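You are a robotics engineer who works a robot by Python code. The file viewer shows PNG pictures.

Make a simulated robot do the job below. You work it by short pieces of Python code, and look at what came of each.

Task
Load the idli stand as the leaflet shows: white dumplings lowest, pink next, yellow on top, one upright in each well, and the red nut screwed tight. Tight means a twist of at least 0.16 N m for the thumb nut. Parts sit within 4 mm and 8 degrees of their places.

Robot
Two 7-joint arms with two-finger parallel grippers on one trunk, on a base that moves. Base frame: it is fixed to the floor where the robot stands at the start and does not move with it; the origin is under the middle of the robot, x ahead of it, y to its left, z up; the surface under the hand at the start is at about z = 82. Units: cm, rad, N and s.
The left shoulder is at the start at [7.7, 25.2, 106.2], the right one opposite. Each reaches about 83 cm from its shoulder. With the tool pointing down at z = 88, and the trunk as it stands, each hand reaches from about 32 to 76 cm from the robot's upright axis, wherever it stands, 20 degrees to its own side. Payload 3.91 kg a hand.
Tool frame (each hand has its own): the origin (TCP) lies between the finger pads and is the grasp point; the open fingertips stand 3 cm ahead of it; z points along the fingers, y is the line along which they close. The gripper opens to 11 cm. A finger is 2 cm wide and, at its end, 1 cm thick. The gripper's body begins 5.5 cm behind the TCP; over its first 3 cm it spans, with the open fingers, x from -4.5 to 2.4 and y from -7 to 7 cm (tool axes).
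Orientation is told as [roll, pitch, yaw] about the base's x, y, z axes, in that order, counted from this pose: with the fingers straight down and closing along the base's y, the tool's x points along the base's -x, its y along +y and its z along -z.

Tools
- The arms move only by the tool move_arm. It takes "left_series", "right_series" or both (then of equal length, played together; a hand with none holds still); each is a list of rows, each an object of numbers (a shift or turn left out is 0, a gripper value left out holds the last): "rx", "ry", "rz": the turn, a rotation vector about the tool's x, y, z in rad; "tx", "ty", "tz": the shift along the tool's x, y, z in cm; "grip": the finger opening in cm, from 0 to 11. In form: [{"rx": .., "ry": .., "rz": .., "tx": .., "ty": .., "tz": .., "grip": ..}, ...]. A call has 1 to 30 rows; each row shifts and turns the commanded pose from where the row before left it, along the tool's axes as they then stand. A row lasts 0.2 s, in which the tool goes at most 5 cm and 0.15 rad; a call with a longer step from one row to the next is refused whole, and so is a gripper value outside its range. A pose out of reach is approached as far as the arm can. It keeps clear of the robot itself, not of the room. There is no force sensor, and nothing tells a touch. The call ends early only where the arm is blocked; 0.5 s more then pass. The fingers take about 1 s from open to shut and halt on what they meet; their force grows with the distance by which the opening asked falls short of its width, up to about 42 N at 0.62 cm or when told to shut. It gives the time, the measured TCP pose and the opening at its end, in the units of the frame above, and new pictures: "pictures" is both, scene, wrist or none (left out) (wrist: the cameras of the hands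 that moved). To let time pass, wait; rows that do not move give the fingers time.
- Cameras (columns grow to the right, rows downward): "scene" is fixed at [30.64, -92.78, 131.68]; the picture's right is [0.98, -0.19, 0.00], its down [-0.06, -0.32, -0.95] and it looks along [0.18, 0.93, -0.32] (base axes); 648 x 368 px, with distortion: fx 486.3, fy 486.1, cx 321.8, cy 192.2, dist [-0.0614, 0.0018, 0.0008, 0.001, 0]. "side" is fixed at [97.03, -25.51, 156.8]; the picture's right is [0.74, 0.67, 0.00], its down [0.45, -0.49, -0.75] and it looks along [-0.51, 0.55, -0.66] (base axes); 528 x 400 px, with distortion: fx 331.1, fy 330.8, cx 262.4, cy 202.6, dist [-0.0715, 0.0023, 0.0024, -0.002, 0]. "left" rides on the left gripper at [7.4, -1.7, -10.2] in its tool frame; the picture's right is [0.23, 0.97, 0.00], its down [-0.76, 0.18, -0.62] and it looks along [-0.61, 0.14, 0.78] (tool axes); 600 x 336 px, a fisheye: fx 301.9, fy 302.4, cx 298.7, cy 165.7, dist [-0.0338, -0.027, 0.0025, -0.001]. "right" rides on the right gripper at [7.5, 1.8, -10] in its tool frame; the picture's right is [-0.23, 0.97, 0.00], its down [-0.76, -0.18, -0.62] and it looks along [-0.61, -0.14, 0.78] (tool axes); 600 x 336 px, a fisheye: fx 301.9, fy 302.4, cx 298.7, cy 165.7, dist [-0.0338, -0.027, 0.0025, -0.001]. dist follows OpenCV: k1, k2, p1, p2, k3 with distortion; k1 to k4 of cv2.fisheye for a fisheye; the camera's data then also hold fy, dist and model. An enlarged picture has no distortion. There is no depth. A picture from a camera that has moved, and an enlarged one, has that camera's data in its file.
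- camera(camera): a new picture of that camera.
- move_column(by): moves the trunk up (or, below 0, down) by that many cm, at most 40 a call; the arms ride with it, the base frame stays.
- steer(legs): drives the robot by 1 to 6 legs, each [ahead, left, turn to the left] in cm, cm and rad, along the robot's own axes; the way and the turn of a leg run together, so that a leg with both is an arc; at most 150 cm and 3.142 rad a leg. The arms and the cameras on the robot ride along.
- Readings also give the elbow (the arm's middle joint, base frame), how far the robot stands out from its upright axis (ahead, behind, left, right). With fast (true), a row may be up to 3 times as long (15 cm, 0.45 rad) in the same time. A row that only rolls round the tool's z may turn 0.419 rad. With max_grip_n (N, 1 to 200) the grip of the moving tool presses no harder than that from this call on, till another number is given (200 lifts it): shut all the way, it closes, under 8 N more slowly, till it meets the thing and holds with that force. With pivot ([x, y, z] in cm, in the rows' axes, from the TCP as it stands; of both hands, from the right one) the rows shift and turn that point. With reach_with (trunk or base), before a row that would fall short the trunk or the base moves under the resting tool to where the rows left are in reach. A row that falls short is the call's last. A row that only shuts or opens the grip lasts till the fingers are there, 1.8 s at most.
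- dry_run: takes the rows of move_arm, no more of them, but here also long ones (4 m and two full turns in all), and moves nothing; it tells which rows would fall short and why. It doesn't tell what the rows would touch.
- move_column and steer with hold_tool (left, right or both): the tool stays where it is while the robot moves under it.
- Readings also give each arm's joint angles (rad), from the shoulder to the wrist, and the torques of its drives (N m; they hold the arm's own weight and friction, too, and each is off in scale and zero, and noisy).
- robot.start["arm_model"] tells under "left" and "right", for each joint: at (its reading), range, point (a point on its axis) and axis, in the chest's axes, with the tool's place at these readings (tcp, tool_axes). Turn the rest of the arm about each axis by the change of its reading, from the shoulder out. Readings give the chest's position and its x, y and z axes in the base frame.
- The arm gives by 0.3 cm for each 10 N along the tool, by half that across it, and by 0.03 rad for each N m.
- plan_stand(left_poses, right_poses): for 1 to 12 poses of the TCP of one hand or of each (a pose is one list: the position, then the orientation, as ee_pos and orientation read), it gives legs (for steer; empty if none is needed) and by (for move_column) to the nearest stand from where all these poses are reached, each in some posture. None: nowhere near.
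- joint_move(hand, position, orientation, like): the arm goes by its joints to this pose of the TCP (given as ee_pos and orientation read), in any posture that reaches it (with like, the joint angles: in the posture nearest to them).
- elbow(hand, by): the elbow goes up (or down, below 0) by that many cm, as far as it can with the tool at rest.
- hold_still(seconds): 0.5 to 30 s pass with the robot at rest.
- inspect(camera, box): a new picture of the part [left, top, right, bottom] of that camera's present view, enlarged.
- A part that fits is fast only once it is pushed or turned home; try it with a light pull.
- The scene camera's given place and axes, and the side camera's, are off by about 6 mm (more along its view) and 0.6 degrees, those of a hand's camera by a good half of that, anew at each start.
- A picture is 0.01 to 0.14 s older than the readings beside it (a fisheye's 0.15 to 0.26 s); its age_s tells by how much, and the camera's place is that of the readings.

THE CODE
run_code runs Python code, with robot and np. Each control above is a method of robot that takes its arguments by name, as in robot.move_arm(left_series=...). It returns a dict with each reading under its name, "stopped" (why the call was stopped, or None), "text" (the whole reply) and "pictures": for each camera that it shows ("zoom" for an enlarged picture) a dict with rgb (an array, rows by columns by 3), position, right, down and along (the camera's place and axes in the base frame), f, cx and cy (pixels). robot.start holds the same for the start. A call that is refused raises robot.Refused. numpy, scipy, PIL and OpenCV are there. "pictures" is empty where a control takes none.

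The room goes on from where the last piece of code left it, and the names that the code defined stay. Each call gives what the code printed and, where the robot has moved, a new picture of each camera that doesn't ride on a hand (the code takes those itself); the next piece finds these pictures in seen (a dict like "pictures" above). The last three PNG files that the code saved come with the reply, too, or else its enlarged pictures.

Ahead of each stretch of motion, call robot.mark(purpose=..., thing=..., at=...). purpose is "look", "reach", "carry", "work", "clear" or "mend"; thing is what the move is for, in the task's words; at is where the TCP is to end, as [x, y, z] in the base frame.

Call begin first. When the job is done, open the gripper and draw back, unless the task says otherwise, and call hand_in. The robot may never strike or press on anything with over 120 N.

Request:
begin()

```text
The code runs in /workdir/runs/start0.
time: 0.0
left_ee_pos: [30.12, 36.04, 114.61]
left_orientation: [0.0, -0.001, -0.002]
left_grip_width: 11.0
left_joint angles: [0.717, 2.033, 0.552, 2.103, -0.78, 1.862, -2.388]
left_joint torques: [5.27, 9.58, 4.61, -4.28, 0.03, -0.05, 0.0]
left_elbow: [7.83, 54.22, 122.9]
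right_ee_pos: [47.03, 5.81, 109.39]
right_orientation: [-0.001, 0.0, 0.0]
right_grip_width: 10.98
right_joint angles: [2.457, -0.012, -1.299, 1.288, -1.319, 1.906, -1.754]
right_joint torques: [17.36, 2.34, 8.96, -2.1, -0.17, -0.11, 0.15]
right_elbow: [39.54, -22.1, 117.76]
trunk travel left (down, up): [-32.5, 18.9]
robot x, y, heading: [0.34, 0.37, -0.0]
stands out: [51.5, 31.1, 62.3, 31.2]
chest position: [6.04, 0.06, 107.25]
chest axes: [[0.8457, 0.0, -0.5337], [0.0, 1.0, 0.0], [0.5337, 0.0, 0.8457]]
at 0 s; pictures: scene, side
```

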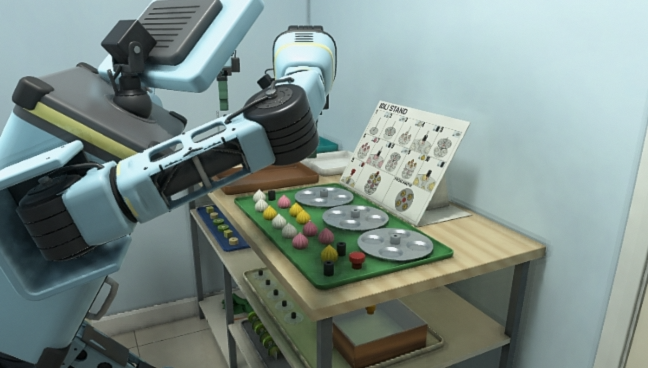

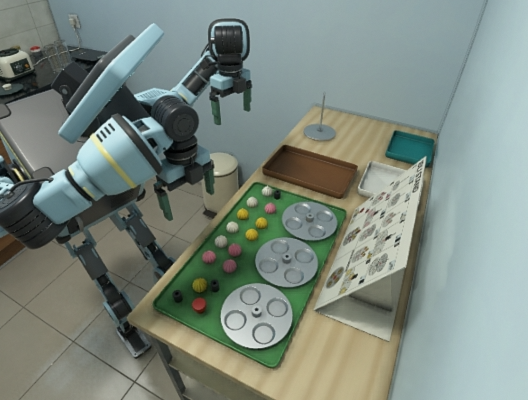

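```python
from PIL import Image
def save(p,name): Image.fromarray(p['rgb']).save(name)
r=robot.inspect(camera='scene',box=[335,90,480,230]); save(r['pictures']['zoom'],'a.png'); print(r['text'])
print({k:v for k,v in r['pictures']['zoom'].items() if k!='rgb'}, r['pictures']['zoom']['rgb'].shape)
r=robot.inspect(camera='scene',box=[225,170,465,300]); save(r['pictures']['zoom'],'b.png')
r=robot.inspect(camera='side',box=[150,170,350,370]); save(r['pictures']['zoom'],'c.png')
print(robot.start.keys())
print(robot.start['arm_model'])
```

```text
2.63 times; it has an f, cx and cy of its own
{'position': array([ 30.64, -92.78, 131.68]), 'right': array([ 0.981 , -0.1941,  0.    ]), 'down': array([-0.0623, -0.315 , -0.947 ]), 'along': array([ 0.1838,  0.929 , -0.3211]), 'f': 1281.2, 'cx': 96.2, 'cy': 271.9, 'age_s': 0.082} (372, 648, 3)
dict_keys(['stopped', 'text', 'time', 'left_ee_pos', 'left_orientation', 'left_grip_width', 'left_joint angles', 'left_joint torques', 'left_elbow', 'right_ee_pos', 'right_orientation', 'right_grip_width', 'right_joint angles', 'right_joint torques', 'right_elbow', 'trunk travel left (down, up)', 'robot x, y, heading', 'stands out', 'chest position', 'chest axes', 'pictures', 'arm_model'])
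{'left': {'at': [0.71663, 2.03296, 0.55135, 2.1033, -0.78034, 1.86209, -2.38831], 'range': [[-1.15192, 2.96706], [-0.40143, 2.56563], [-2.56563, 2.56563], [0.03491, 2.51327], [-2.86234, 2.86234], [-2.00713, 2.00713], [-3.00197, 3.00197]], 'point': [[2.0, 18.2, 0.0], [2.0, 25.2, 0.0], [-0.92, 34.14, 3.36], [-6.74, 54.29, 13.93], [-2.7, 49.8, 22.24], [6.42, 36.11, 35.11], [9.36, 36.11, 30.46]], 'axis': [[0.0, -1.0, 0.0], [0.754, 0.0, 0.6569], [0.2929, -0.8951, -0.3362], [0.8958, 0.3798, -0.2307], [-0.4366, 0.6556, -0.6161], [0.5786, 0.729, 0.3658], [-0.5346, 0.0002, 0.8451]], 'slides': [False, False, False, False, False, False, False], 'tcp': [16.58, 36.1, 19.05], 'tool_axes': [[-0.8451, 0.0005, -0.5346], [0.0006, 1.0, 0.0001], [0.5346, -0.0002, -0.8451]]}, 'right': {'at': [2.45742, -0.01239, -1.2987, 1.28858, -1.31929, 1.90642, -1.75336], 'range': [[-1.15192, 2.96706], [-0.40143, 2.56563], [-2.56563, 2.56563], [0.03491, 2.51327], [-2.86234, 2.86234], [-2.00713, 2.00713], [-3.00197, 3.00197]], 'point': [[2.0, -18.2, 0.0], [2.0, -25.2, 0.0], [8.31, -25.08, 7.74], [22.39, -21.9, 26.27], [24.08, -13.54, 32.0], [23.43, 5.86, 39.73], [26.37, 5.86, 35.09]], 'axis': [[0.0, -1.0, 0.0], [0.7749, 0.0, -0.6321], [0.632, 0.0124, 0.7749], [-0.7443, -0.2687, 0.6114], [-0.0312, 0.9285, 0.37], [-0.8313, 0.1814, -0.5253], [0.5342, 0.0001, -0.8454]], 'slides': [False, False, False, False, False, False, False], 'tcp': [33.58, 5.86, 23.67], 'tool_axes': [[-0.8454, 0.0, -0.5342], [-0.0001, 1.0, 0.0], [0.5342, 0.0001, -0.8454]]}}
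at 0 s; pictures: a.png, b.png, c.png
```

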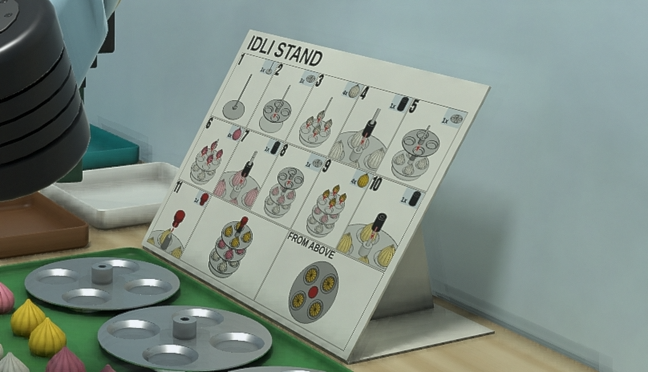

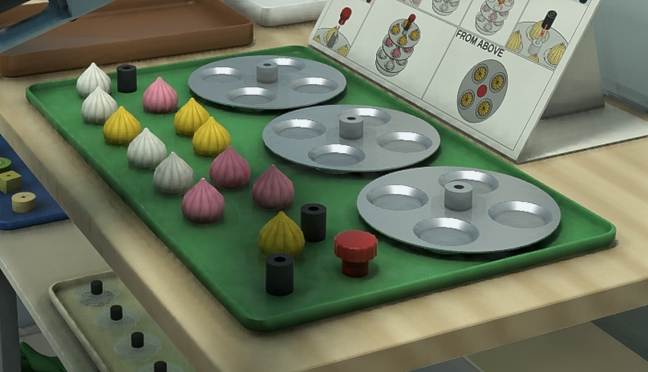

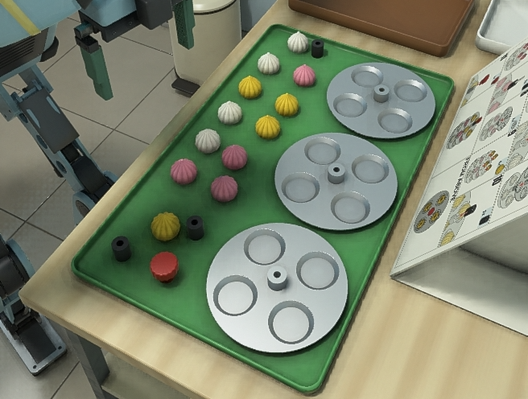

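```python
r=robot.inspect(camera='scene',box=[360,95,475,160]); save(r['pictures']['zoom'],'a.png'); print(r['text'])
r=robot.inspect(camera='scene',box=[340,130,455,195]); save(r['pictures']['zoom'],'b.png')
r=robot.inspect(camera='scene',box=[335,160,450,225]); save(r['pictures']['zoom'],'c.png')
```

```text
5.58 times; it has an f, cx and cy of its own
at 0 s; pictures: a.png, b.png, c.png
```

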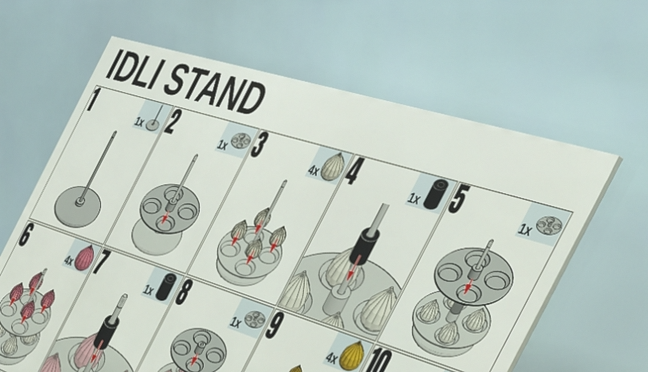

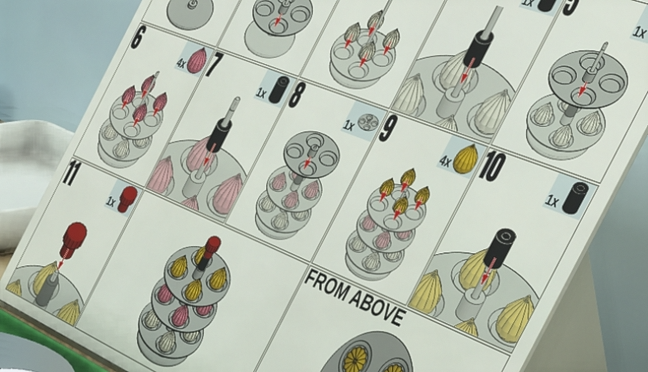

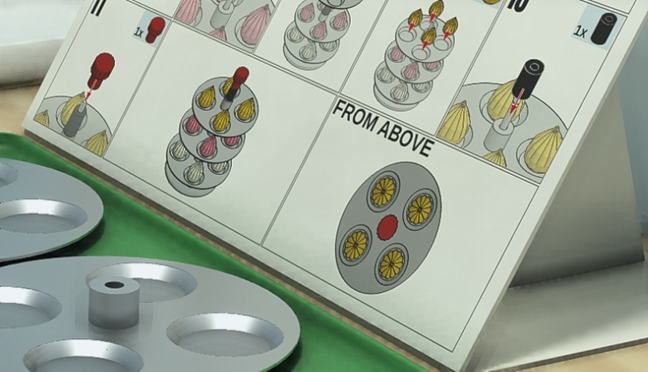

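```python
r=robot.camera(camera='left'); L0=r['pictures']['left']; save(L0,'a.png'); print({k:v for k,v in L0.items() if k!='rgb'})
r=robot.camera(camera='right'); R0=r['pictures']['right']; save(R0,'b.png'); print({k:v for k,v in R0.items() if k!='rgb'})
r=robot.inspect(camera='side',box=[280,80,368,146]); save(r['pictures']['zoom'],'c.png')
print({k:v for k,v in robot.start['pictures']['side'].items() if k!='rgb'})
```

```text
{'position': array([ 22.73,  34.38, 124.68]), 'right': array([-2.278e-01,  9.738e-01, -7.000e-04]), 'down': array([0.7608, 0.1784, 0.624 ]), 'along': array([ 0.6077,  0.1415, -0.7814]), 'f': 301.9, 'cx': 298.7, 'cy': 165.7, 'fy': 302.4, 'dist': array([-0.0338, -0.027 ,  0.0025, -0.001 ]), 'model': 'fisheye', 'age_s': 0.18}
{'position': array([ 39.48,   7.65, 119.3 ]), 'right': array([2.263e-01, 9.741e-01, 7.000e-04]), 'down': array([ 0.7606, -0.1772,  0.6245]), 'along': array([ 0.6084, -0.1408, -0.781 ]), 'f': 301.9, 'cx': 298.7, 'cy': 165.7, 'fy': 302.4, 'dist': array([-0.0338, -0.027 ,  0.0025, -0.001 ]), 'model': 'fisheye', 'age_s': 0.188}
{'position': array([ 97.03, -25.51, 156.8 ]), 'right': array([0.7392, 0.6735, 0.    ]), 'down': array([ 0.4454, -0.4888, -0.7502]), 'along': array([-0.5053,  0.5545, -0.6612]), 'f': 331.1, 'cx': 262.4, 'cy': 202.6, 'fy': 330.8, 'dist': array([-0.0715,  0.0023,  0.0024, -0.002 ,  0.    ]), 'model': 'radial', 'age_s': 0.089}
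at 0 s; pictures: a.png, b.png, c.png
```

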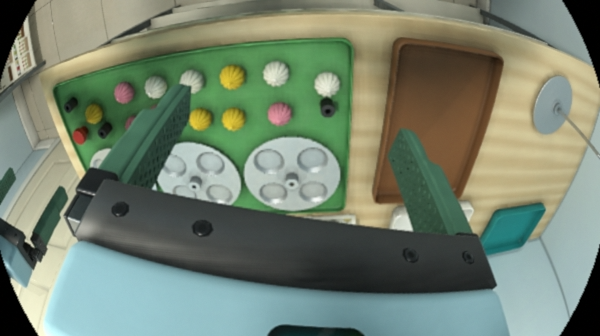

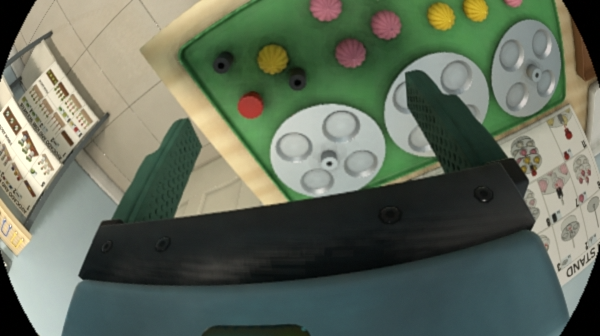

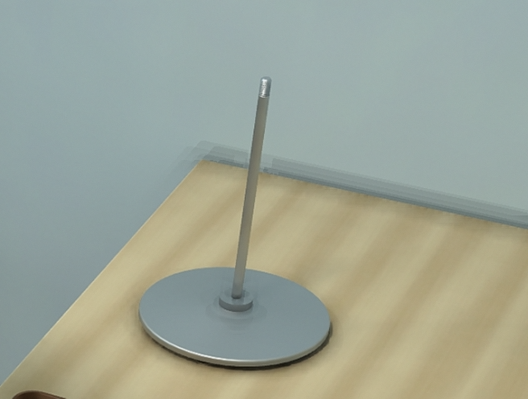

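```python
import cv2
from scipy.spatial.transform import Rotation as Rot
from scipy.optimize import least_squares
def meta(p): return {k:v for k,v in p.items() if k!='rgb'}
def ray(p,u,v):
    f=p['f']; fy=p.get('fy',f)
    K=np.array([[f,0,p['cx']],[0,fy,p['cy']],[0,0,1.]])
    pt=np.array([[[u,v]]],float)
    m=p.get('model')
    if m=='fisheye': x,y=cv2.fisheye.undistortPoints(pt,K,np.array(p['dist'],float)).ravel()
    elif m is not None and 'dist' in p: x,y=cv2.undistortPoints(pt,K,np.array(p['dist'],float)).ravel()
    else: x,y=(u-p['cx'])/f,(v-p['cy'])/fy
    d=x*p['right']+y*p['down']+p['along']
    return np.array(p['position'],float), d/np.linalg.norm(d)
def proj(p,X):
    X=np.atleast_2d(np.array(X,float)); D=X-p['position']
    c=np.stack([D@p['right'],D@p['down'],D@p['along']],1)
    f=p['f']; fy=p.get('fy',f)
    K=np.array([[f,0,p['cx']],[0,fy,p['cy']],[0,0,1.]])
    m=p.get('model')
    if m=='fisheye': o=cv2.fisheye.projectPoints(c.reshape(-1,1,3),np.zeros(3),np.zeros(3),K,np.array(p['dist'],float))[0]
    elif m is not None and 'dist' in p: o=cv2.projectPoints(c,np.zeros(3),np.zeros(3),K,np.array(p['dist'],float))[0]
    else: o=np.stack([c[:,0]/c[:,2]*f+p['cx'],c[:,1]/c[:,2]*fy+p['cy']],1)
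    return o.reshape(-1,2)
def onz(p,u,v,z):
    o,d=ray(p,u,v); return o+d*(z-o[2])/d[2]
def tri(obs):
    A=np.zeros((3,3));b=np.zeros(3);rs=[]
    for p,u,v in obs:
        o,d=ray(p,u,v); M=np.eye(3)-np.outer(d,d); A+=M;b+=M@o; rs.append((o,M))
    X=np.linalg.solve(A,b)
    return X,[float(np.linalg.norm(M@(X-o))) for o,M in rs]
np.set_printoptions(precision=2,suppress=True)
def zoom(cam,box,name=None):
    p=robot.inspect(camera=cam,box=[int(round(b)) for b in box])['pictures']['zoom']
    if name: save(p,name)
    return p
SC=robot.start['pictures']['scene']; SD=robot.start['pictures']['side']
Z1=zoom('left',[500,40,600,160],'a.png'); print(meta(Z1),Z1['rgb'].shape)
Z2=zoom('left',[160,40,370,220],'b.png'); print(meta(Z2),Z2['rgb'].shape)
Z3=zoom('right',[190,0,420,200],'c.png'); print(meta(Z3),Z3['rgb'].shape)
```

```text
{'position': array([ 22.73,  34.38, 124.68]), 'right': array([-0.23,  0.97, -0.  ]), 'down': array([0.76, 0.18, 0.62]), 'along': array([ 0.61,  0.14, -0.78]), 'f': 282.8, 'cx': -6.7, 'cy': 606.4, 'age_s': 0.18} (600, 600, 3)
{'position': array([ 22.73,  34.38, 124.68]), 'right': array([-0.23,  0.97, -0.  ]), 'down': array([0.76, 0.18, 0.62]), 'along': array([ 0.61,  0.14, -0.78]), 'f': 749.5, 'cx': 405.9, 'cy': 409.1, 'age_s': 0.18} (600, 600, 3)
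{'position': array([ 39.48,   7.65, 119.3 ]), 'right': array([0.23, 0.97, 0.  ]), 'down': array([ 0.76, -0.18,  0.62]), 'along': array([ 0.61, -0.14, -0.78]), 'f': 646.8, 'cx': 280.8, 'cy': 478.0, 'age_s': 0.188} (600, 600, 3)
at 0 s; pictures: a.png, b.png, c.png
```

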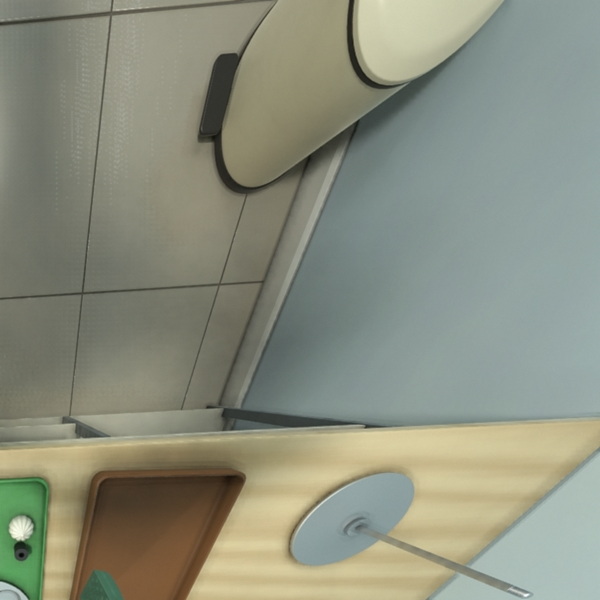

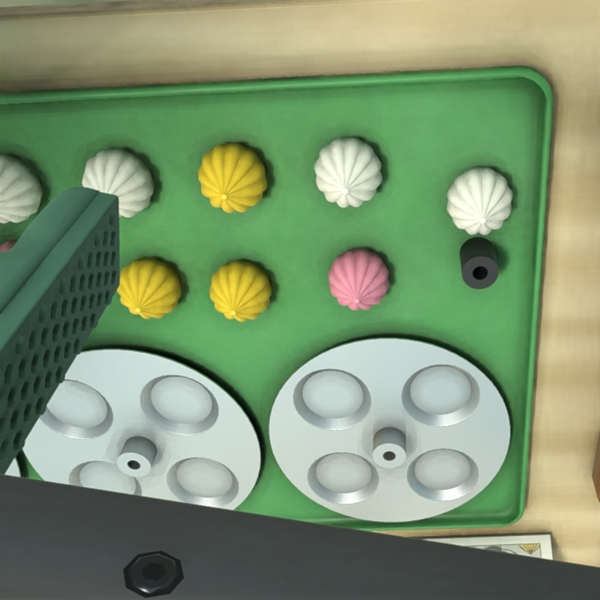

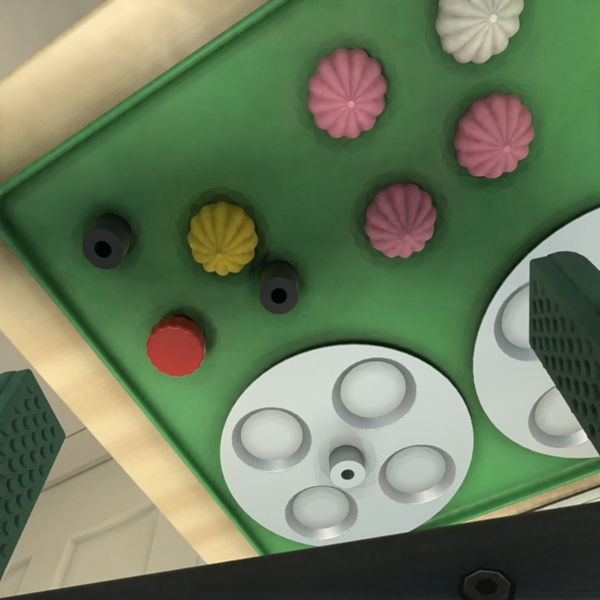

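```python
S1=zoom('side',[225,180,345,271],'a.png')
S2=zoom('side',[190,215,320,313],'b.png')
S3=zoom('side',[160,255,300,361],'c.png')
```

```text
at 0 s; pictures: a.png, b.png, c.png
```

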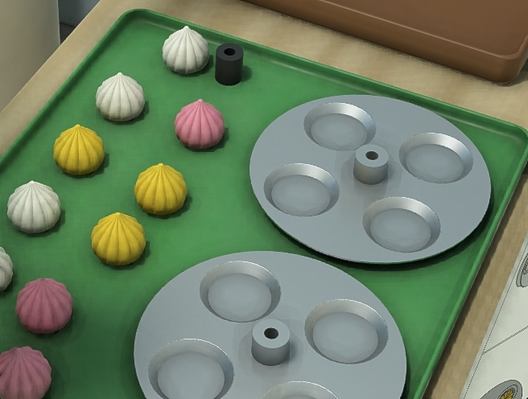

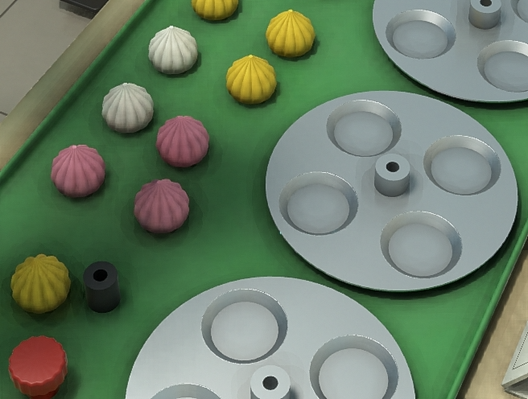

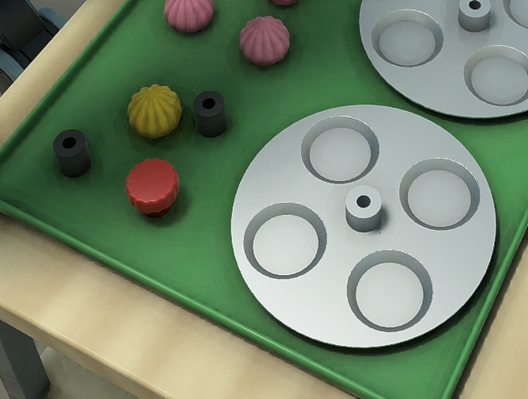

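```python
C1=zoom('scene',[245,175,365,243],'a.png')
C2=zoom('scene',[280,195,400,263],'b.png')
C3=zoom('scene',[310,215,440,289],'c.png')
```

```text
at 0 s; pictures: a.png, b.png, c.png
```

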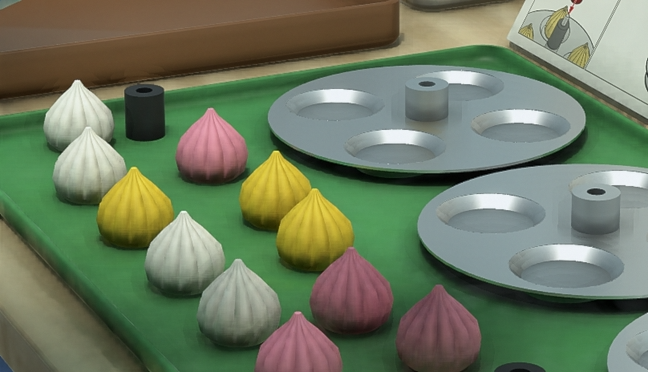

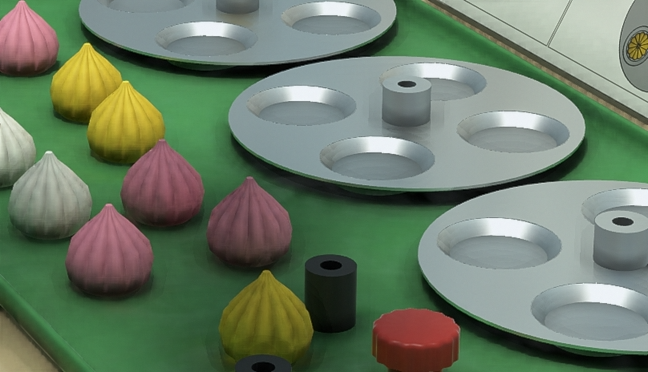

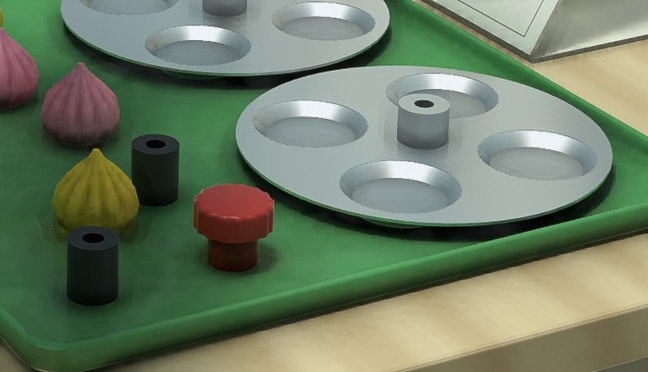

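```python
Z4=zoom('side',[290,85,355,150]); 
obs={
'S1':(S1,'side',dict(W1=(187,28),W2=(120,74),P1=(200,101),Y1=(78,126),Y2=(161,164),Y3=(118,214),W3=(33,182),K1=(230,51),PL1=(372,156),PL2=(271,333))),
'S2':(S2,'side',dict(W4=(126,84),P2=(183,117),P4=(77,146),P3=(162,181),Y4=(40,257),K2=(101,274),PL2=(392,167),PL3=(270,383))),
'S3':(S3,'side',dict(K2=(209,103),K3=(69,142),N=(152,181),PL3=(363,201),Y4=(154,86))),
'C1':(C1,'scene',dict(W1=(78,81),W2=(87,127),Y1=(134,167),W3=(184,211),W4=(238,259),P4=(298,312),P1=(210,108),Y2=(276,151),Y3=(315,189),P2=(351,247),P3=(439,285),K1=(144,90),PL1=(427,84),PL2=(596,191))),
'C2':(C2,'scene',dict(Y4=(266,270),K2=(330,265),PL3=(623,221),PL2=(406,84),N=(416,327))),
'C3':(C3,'scene',dict(K3=(93,238),K2=(155,144),Y4=(96,149),PL3=(424,103),N=(233,202))),
'Z2':(Z2,'left',dict(W2=(346,191),Y1=(226,197),K1=(480,272),PL1=(388,455),PL2=(134,464))),
'Z3':(Z3,'right',dict(K3=(103,248),K2=(278,295),PL3=(347,474),P4=(351,104),P2=(507,149),W4=(492,18),N=(176,347))),
}
names=sorted({n for _,_,d in obs.values() for n in d})
P0={}
for n in names:
    X,e=tri([(p,*d[n]) for p,_,d in obs.values() if n in d]); P0[n]=X; print(n,X,np.round(e,2))
save(Z4,'a.png')
```

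```text
K1 [42.28 42.88 85.58] [0.76 0.49 0.46]
K2 [54.06  3.68 85.38] [0.53 0.59 0.48 0.47 0.86]
K3 [49.31 -4.63 85.16] [0.7  0.61 0.63]
N [55.88 -2.72 85.47] [0.81 0.49 0.43 0.89]
P1 [45.4  34.9  87.18] [0.44 0.44]
P2 [48.96 15.97 86.48] [0.69 0.56 0.6 ]
P3 [52.39 10.38 86.93] [0.36 0.36]
P4 [45.5   9.23 86.46] [0.68 0.54 0.58]
PL1 [57.57 40.72 85.58] [0.77 0.56 0.47]
PL2 [62.54 22.99 85.6 ] [0.63 0.67 0.49 0.45 0.8 ]
PL3 [67.35  5.31 85.5 ] [0.54 0.52 0.51 0.51 0.91]
W1 [39.01 40.65 87.19] [0.43 0.43]
W2 [38.68 34.33 86.61] [0.85 0.51 0.52]
W3 [42.44 20.83 87.1 ] [0.4 0.4]
W4 [43.73 15.36 86.61] [0.72 0.51 0.61]
Y1 [40.49 28.13 86.53] [0.87 0.53 0.57]
Y2 [47.81 28.05 87.14] [0.38 0.38]
Y3 [48.89 22.57 87.09] [0.39 0.39]
Y4 [51.11  1.04 86.88] [0.35 0.3  0.34 0.31]
at 0 s; pictures: a.png
```

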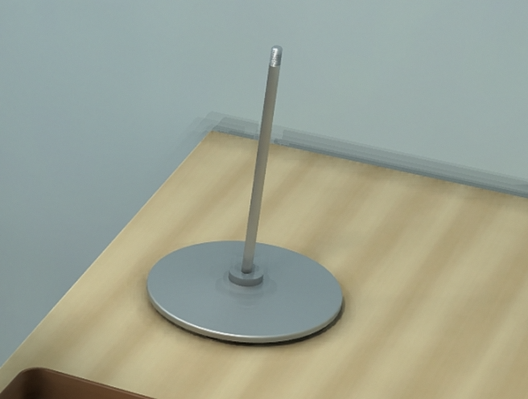

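```python
Z1b=zoom('left',[525,70,600,150],'a.png'); print(meta(Z1b))
Z5=zoom('right',[130,100,230,200],'b.png')
Z6=zoom('right',[380,50,480,150],'c.png')
```

```text
{'position': array([ 22.73,  34.38, 124.68]), 'right': array([-0.23,  0.97, -0.  ]), 'down': array([0.76, 0.18, 0.62]), 'along': array([ 0.61,  0.14, -0.78]), 'f': 288.9, 'cx': -19.6, 'cy': 619.3, 'age_s': 0.18}
at 0 s; pictures: a.png, b.png, c.png
```

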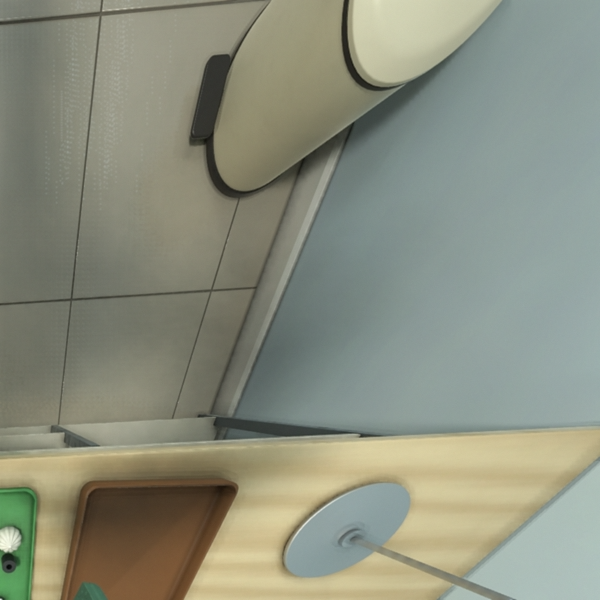

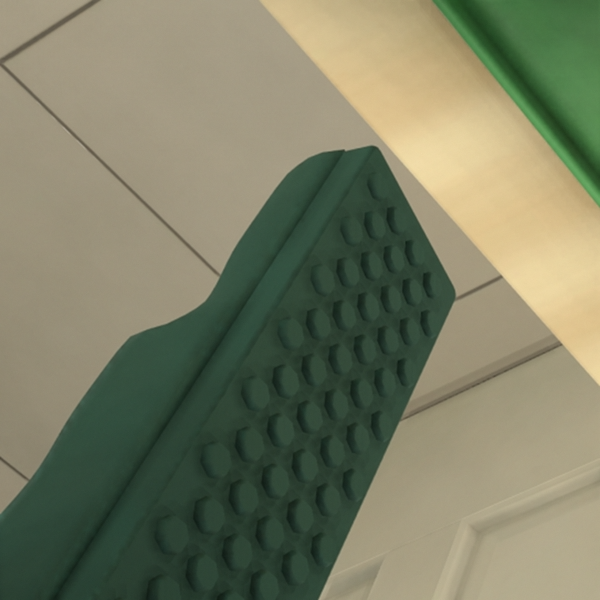

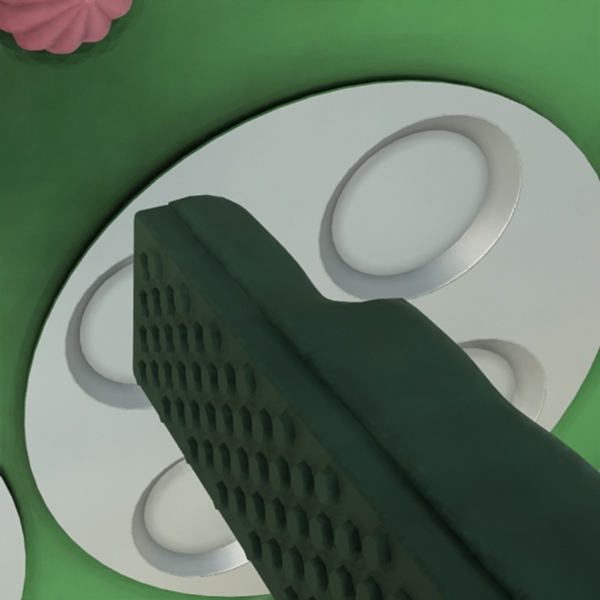

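```python
R0m=np.diag([-1.,1,-1])
def Rof(o): return Rot.from_euler('xyz',o).as_matrix()@R0m
def ori(R): return Rot.from_matrix(R@R0m.T).as_euler('xyz')
st=robot.start
def pose(r,h): return np.array(r[h+'_ee_pos'],float), Rof(r[h+'_orientation'])
pR,RR=pose(st,'right'); pL,RL=pose(st,'left')
print(proj(Z5,[pR+RR@np.array([x,-5.49,3]) for x in (1,-1)]), 'seen (375,146),(456,294)')
print(proj(Z6,[pR+RR@np.array([x,5.49,3]) for x in (1,-1)]), 'seen (135,211),(133,372)')
print(RR.T@(R0['position']-pR), RL.T@(L0['position']-pL))
Z7=zoom('left',[135,60,235,160],'a.png')
Z8=zoom('left',[365,110,465,210],'b.png')
print(proj(Z7,[pL+RL@np.array([x,-5.5,3]) for x in (1,-1)]))
print(proj(Z8,[pL+RL@np.array([x,5.5,3]) for x in (1,-1)]))
```

```text
[[394.52 219.09]
 [474.51 365.46]] seen (375,146),(456,294)
[[116.93 290.33]
 [117.07 447.89]] seen (135,211),(133,372)
[ 7.55  1.83 -9.91] [  7.38  -1.67 -10.08]
[[368.31 196.02]
 [368.74 371.43]]
[[206.82 138.4 ]
 [126.09 288.9 ]]
at 0 s; pictures: a.png, b.png
```

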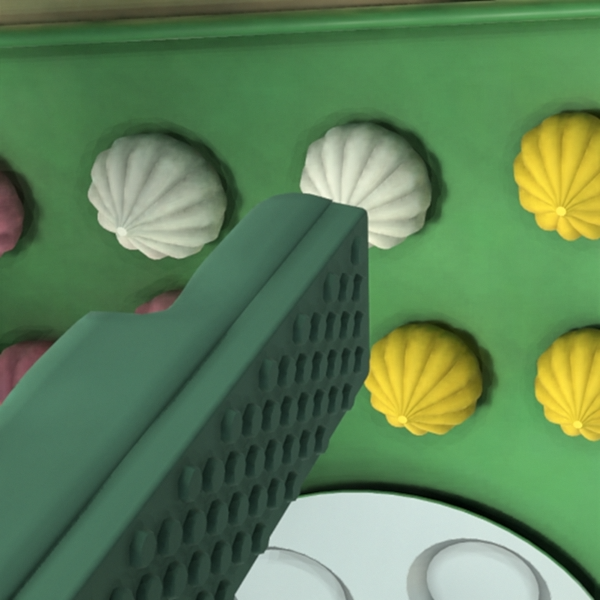

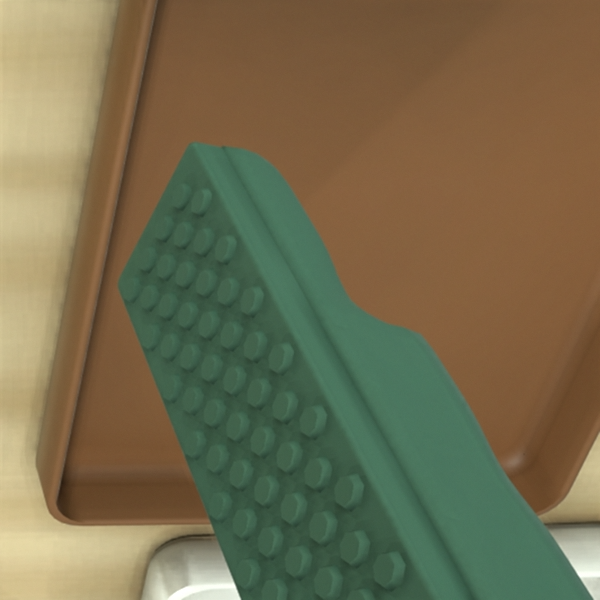

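```python
obs['Z7']=(Z7,'left',dict(W4=(122,233),Y1=(560,211),Y3=(403,419),Y2=(578,424)))
obs['Z4']=(Z4,'side',dict(RT=(276.5,48),RB=(246.5,271)))
obs['Z1']=(Z1,'left',dict(RT=(529,594),RB=(356,526)))
def corr(p,d,handR=None):
    # d: 6 vector in camera axes (shift cm, rot rad)
    q=dict(p); Rc=np.stack([p['right'],p['down'],p['along']],1)
    U,_,Vt=np.linalg.svd(Rc); Rc=U@Vt
    q['position']=np.array(p['position'])+Rc@d[:3]
    Rn=Rc@Rot.from_rotvec(d[3:]).as_matrix()
    q['right'],q['down'],q['along']=Rn.T
    return q
cams=['side','scene','left','right']
names=sorted({n for _,_,d in obs.values() for n in d})
for n in names:
    if n not in P0: P0[n]=tri([(p,*d[n]) for p,_,d in obs.values() if n in d])[0]
fing=[(Z5,'right',pR,RR,[(1,-5.49,375,146),(-1,-5.49,456,294)]),(Z6,'right',pR,RR,[(1,5.49,135,211),(-1,5.49,133,372)]),
      (Z7,'left',pL,RL,[(1,-5.5,365,210),(-1,-5.5,369,370)]),(Z8,'left',pL,RL,[(1,5.5,194,143),(-1,5.5,119,286)])]
groups=[[n for n in names if n[0] in 'WYP' and n[:2]!='PL'],['K1','K2','K3'],['PL1','PL2','PL3']]
def unpack(x):
    D={c:x[6*i:6*i+6] for i,c in enumerate(cams)}
    P={n:x[27+3*i:30+3*i] for i,n in enumerate(names)}
    return D,x[24:27],P
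def res(x):
    D,fp,P=unpack(x); r=[]
    for k,(p,c,d) in obs.items():
        q=corr(p,D[c]); ns=list(d)
        r+=list(((proj(q,[P[n] for n in ns])-np.array([d[n] for n in ns]))/1.2).ravel())
    for p,c,pp,Rr,l in fing:
        q=corr(p,D[c])
        for sx,y,u,v in l:
            r+=list((proj(q,pp+Rr@np.array([sx*(1+fp[0]),y+np.sign(y)*fp[1],3+fp[2]]))[0]-[u,v])/4)
    r+=list(fp/np.array([0.1,0.1,0.1]))
    for c in cams:
        s=(0.4,0.4,0.7,.007,.007,.007) if c in('side','scene') else (.25,.25,.35,.004,.004,.004)
        r+=list(D[c]/np.array(s))
    for g in groups:
        z=np.array([P[n][2] for n in g]); r+=list((z-z.mean())/0.04)
    r+=list((P['RT'][:2]-P['RB'][:2])/0.03)
    return np.array(r)
x0=np.concatenate([np.zeros(27)]+[P0[n] for n in names])
sol=least_squares(res,x0,loss='soft_l1',f_scale=2)
D,fp,P=unpack(sol.x)
np.set_printoptions(precision=3,suppress=True)
print(sol.cost,len(sol.fun),fp)
for c in cams: print(c,D[c])
for n in names: print(n,P[n].round(2))
for k,(p,c,d) in obs.items():
    q=corr(p,D[c]); ns=list(d); print(k,np.abs(proj(q,[P[n] for n in ns])-np.array([d[n] for n in ns])).max(1).round(1))
cov=np.linalg.inv(sol.jac.T@sol.jac); sd=np.sqrt(np.diag(cov)); print({n:sd[27+3*i:30+3*i].round(2) for i,n in enumerate(names) if n in('RT','PL1','PL3','W1')})
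```

```text
20.479462651882184 197 [-0.044  0.07   0.03 ]
side [ 0.257 -0.113 -0.12   0.002  0.006 -0.002]
scene [ 0.391  0.319  0.01  -0.004 -0.002 -0.004]
left [ 0.11   0.021 -0.286  0.002 -0.003  0.005]
right [ 0.025  0.721  0.352 -0.002 -0.     0.   ]
K1 [42.49 43.51 84.85]
K2 [54.46  4.06 84.86]
K3 [49.81 -4.48 84.86]
N [56.34 -2.59 85.01]
P1 [45.37 36.55 85.96]
P2 [49.46 16.33 85.96]
P3 [52.52 11.39 85.94]
P4 [45.97  9.48 85.96]
PL1 [57.89 41.17 85.04]
PL2 [62.82 23.45 85.04]
PL3 [67.81  5.68 85.05]
RB [27.01 91.85 83.91]
RT [ 27.01  91.85 101.35]
W1 [38.89 42.4  85.95]
W2 [38.82 34.82 85.96]
W3 [42.42 22.14 85.96]
W4 [44.19 15.76 85.98]
Y1 [40.63 28.44 85.97]
Y2 [47.84 29.53 85.96]
Y3 [48.94 23.93 85.95]
Y4 [51.25  1.89 85.93]
S1 [0.2 0.6 0.4 0.3 0.4 0.3 0.2 0.9 0.3 0.3]
S2 [0.3 0.6 1.1 0.5 0.2 0.5 0.3 0.4]
S3 [0.3 0.7 1.4 0.4 0.9]
C1 [0.3 0.2 0.6 0.3 0.5 0.5 0.5 0.3 0.3 0.9 0.6 0.7 0.5 0.5]
C2 [0.5 0.5 0.2 0.4 1.2]
C3 [0.1 0.3 1.1 0.3 0.1]
Z2 [0.3 2.1 0.4 0.2 0.2]
Z3 [0.5 0.7 0.4 0.7 0.6 0.4 2.6]
Z7 [0.7 0.8 0.2 0.1]
Z4 [0.9 0.7]
Z1 [0.8 1.4]
{'PL1': array([0.17, 0.13, 0.22]), 'PL3': array([0.17, 0.1 , 0.22]), 'RT': array([0.19, 0.45, 0.26]), 'W1': array([0.14, 0.16, 0.21])}
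at 0 s; pictures: none, as the robot has not moved
```

```python
def cz(cam,box,name=None): return corr(zoom(cam,box,name),D[cam])
def around(cam,X,w,name=None):
    base=robot.camera(camera=cam)['pictures'][cam]; q=corr(base,D[cam]); u,v=proj(q,X)[0]
    H,W=base['rgb'].shape[:2]; h=w*H/W if cam in('side','scene') else w
    l=np.clip(u-w/2,0,W-w); t=np.clip(v-h/2,0,H-h)
    return cz(cam,[l,t,l+w,t+h],name)
def big(p,name,box=None,s=2):
    im=Image.fromarray(p['rgb'] if isinstance(p,dict) else p)
    if box: im=im.crop(box)
    im.resize((im.width*s,im.height*s),Image.BICUBIC).save(name)
def vplane(p,u,v,X):
    # point on the vertical plane through X facing the camera -> (lateral, z)
    o,d=ray(p,u,v); n=np.array(X)-o; n[2]=0; n/=np.linalg.norm(n)
    Y=o+d*((np.array(X)-o)@n)/(d@n); t=np.array([n[1],-n[0],0]); return round((Y-X)@t,2),round(Y[2],2)
A1=around('scene',P['N']+[-3,1,-1],100); big(A1,'a.png')
A2=around('scene',P['PL3']+[0,0,-1.5],108); big(A2,'b.png')
A3=around('scene',P['P4']+[0,0,-1.5],108); big(A3,'c.png')
```

```text
at 0 s; pictures: a.png, b.png, c.png
```

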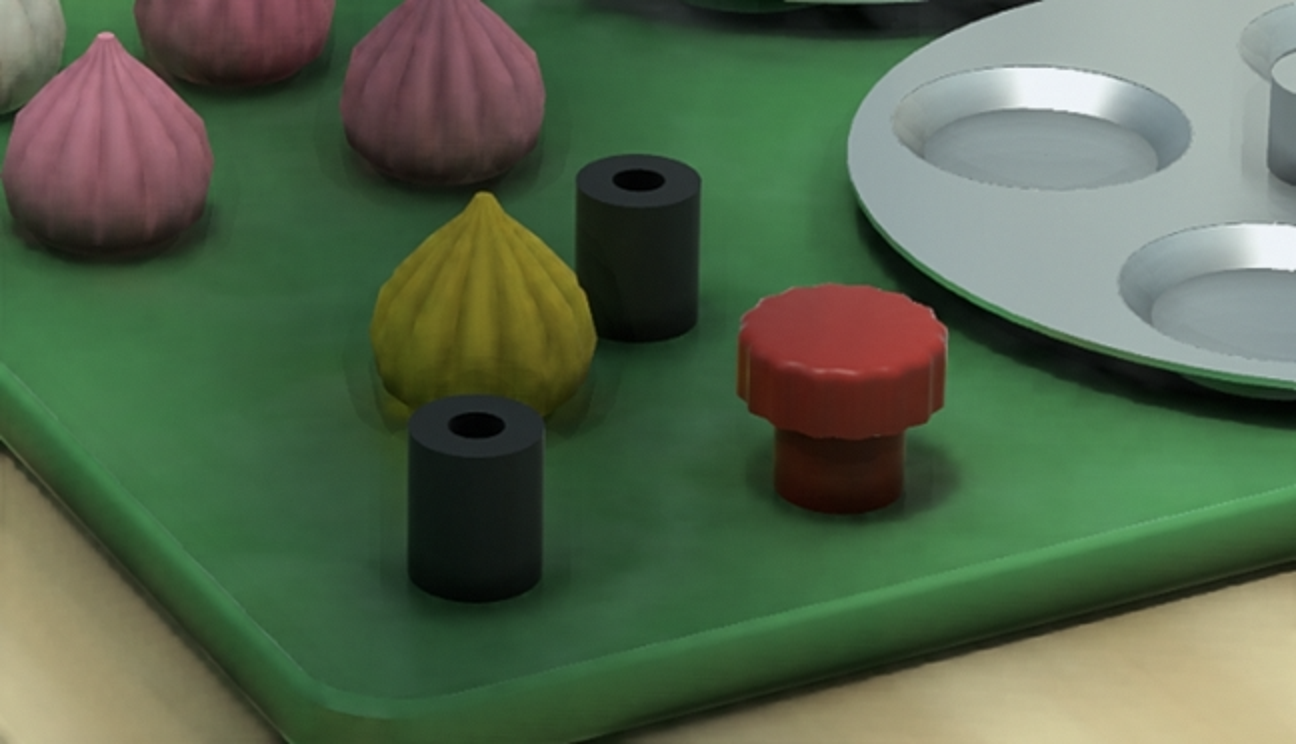

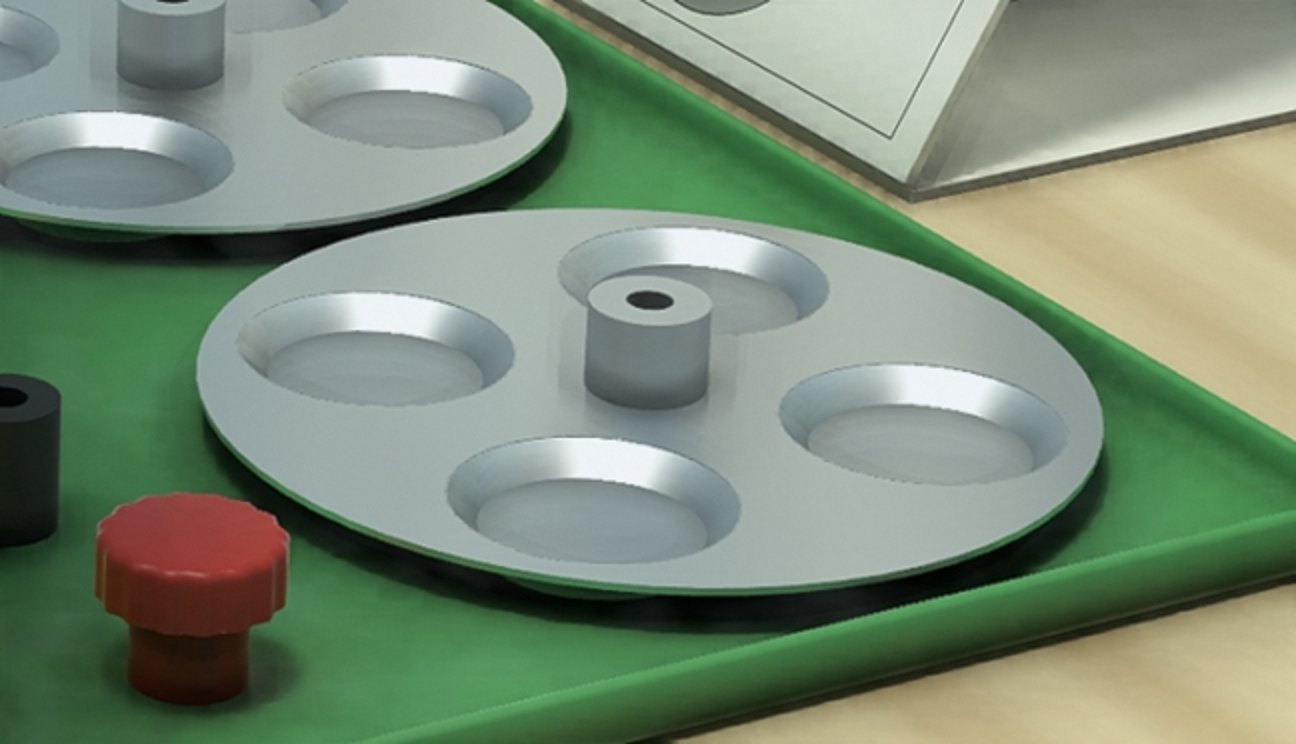

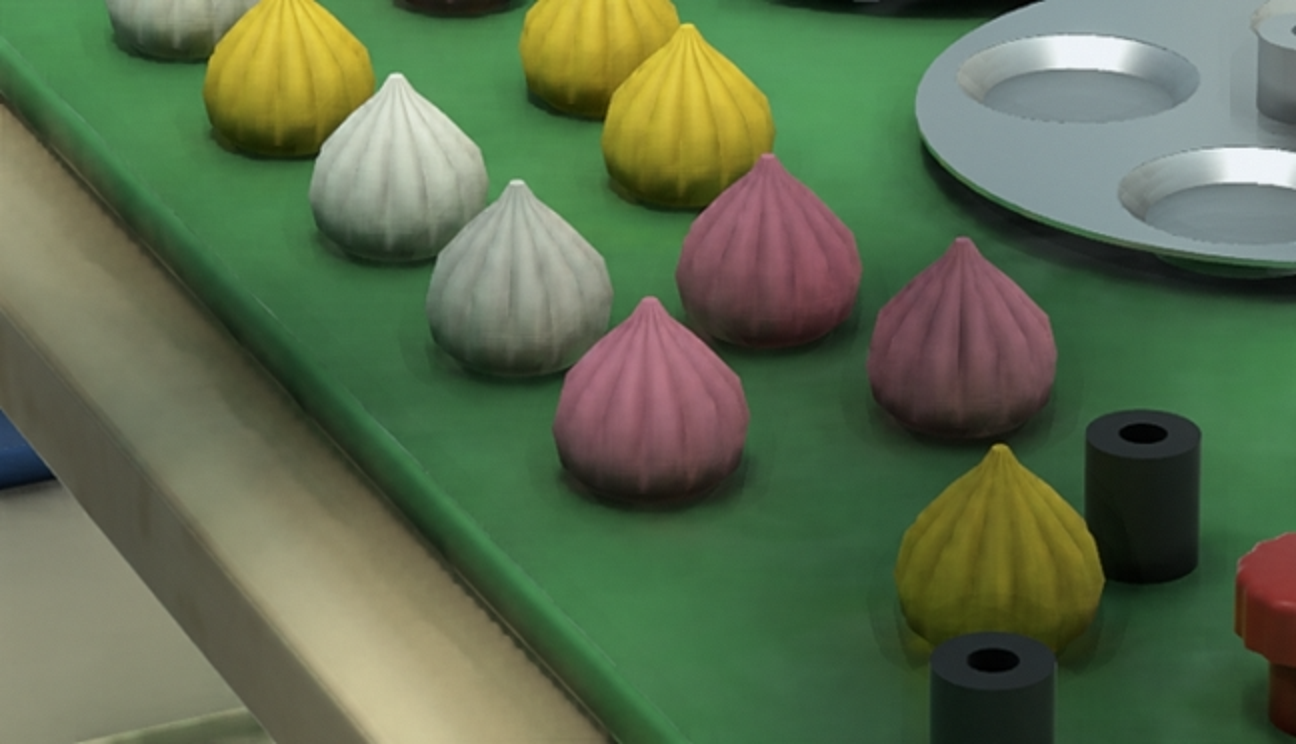

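```python
def vp(p,u,v,X,s=2): return vplane(p,(u+.5)/s-.5,(v+.5)/s-.5,X)
print('K3 top L/R, hole L/R, bottom L/R',[vp(A1,*a,P['K3']) for a in [(408,426),(545,426),(448,425),(505,425),(408,569),(542,569)]])
print('N',[vp(A1,*a,P['N']) for a in [(738,332),(949,332),(738,385),(946,385),(775,480),(903,480)]])
print('P4',[vp(A3,*a,P['P4']) for a in [(650,298),(554,425),(750,425),(582,470),(720,470),(568,372),(738,372)]])
print('hub',[vp(A2,*a,P['PL3']) for a in [(587,300),(712,300),(626,300),(673,300),(584,380),(709,380),(197,370),(1104,430)]])
def fitcirc(ptsets,c0,r0,z0,fixz=False):
    def f(x):
        r=[]
        for p,pts,s in ptsets:
            for u,v in pts:
                Y=onz(p,(u+.5)/s-.5,(v+.5)/s-.5,z0 if fixz else x[3]); r.append(np.hypot(*(Y[:2]-x[:2]))-x[2])
        return np.array(r+[1e-4*(x[3]-z0)])
    s=least_squares(f,[c0[0],c0[1],r0,z0]); return s.x,np.abs(s.fun).max()
S3c=corr(S3,D['side'])
print('plate',fitcirc([(A2,[(197,370),(1104,430),(600,209),(720,588),(300,490),(1000,540),(300,265),(950,275)],2),(S3c,[(231,218),(497,233),(365,105),(365,347)],1)],P['PL3'],8.5,83.3))
B1=around('side',[27,91.85,91],80); big(B1,'a.png')
B2=around('side',P['PL1']+[0,0,-1.5],88); big(B2,'b.png')
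B3=around('side',P['PL2']+[0,0,-1.5],88); big(B3,'c.png')
```

```text
K3 top L/R, hole L/R, bottom L/R [(np.float64(-1.1), np.float64(84.84)), (np.float64(1.09), np.float64(84.87)), (np.float64(-0.46), np.float64(84.87)), (np.float64(0.45), np.float64(84.88)), (np.float64(-1.09), np.float64(82.27)), (np.float64(1.07), np.float64(82.3))]
N [(np.float64(-1.7), np.float64(84.93)), (np.float64(1.76), np.float64(85.08)), (np.float64(-1.68), np.float64(83.96)), (np.float64(1.74), np.float64(84.11)), (np.float64(-1.03), np.float64(82.23)), (np.float64(1.09), np.float64(82.33))]
P4 [(np.float64(-0.04), np.float64(85.98)), (np.float64(-1.94), np.float64(83.32)), (np.float64(1.88), np.float64(83.25)), (np.float64(-1.41), np.float64(82.34)), (np.float64(1.29), np.float64(82.29)), (np.float64(-1.65), np.float64(84.44)), (np.float64(1.65), np.float64(84.38))]
hub [(np.float64(-1.23), np.float64(84.95)), (np.float64(1.17), np.float64(85.14)), (np.float64(-0.48), np.float64(85.01)), (np.float64(0.43), np.float64(85.08)), (np.float64(-1.21), np.float64(83.24)), (np.float64(1.21), np.float64(83.43)), (np.float64(-8.81), np.float64(82.85)), (np.float64(8.81), np.float64(82.97))]
plate (array([67.881,  5.674,  8.75 , 83.231]), np.float64(0.16311047677693047))
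at 0 s; pictures: a.png, b.png, c.png
```

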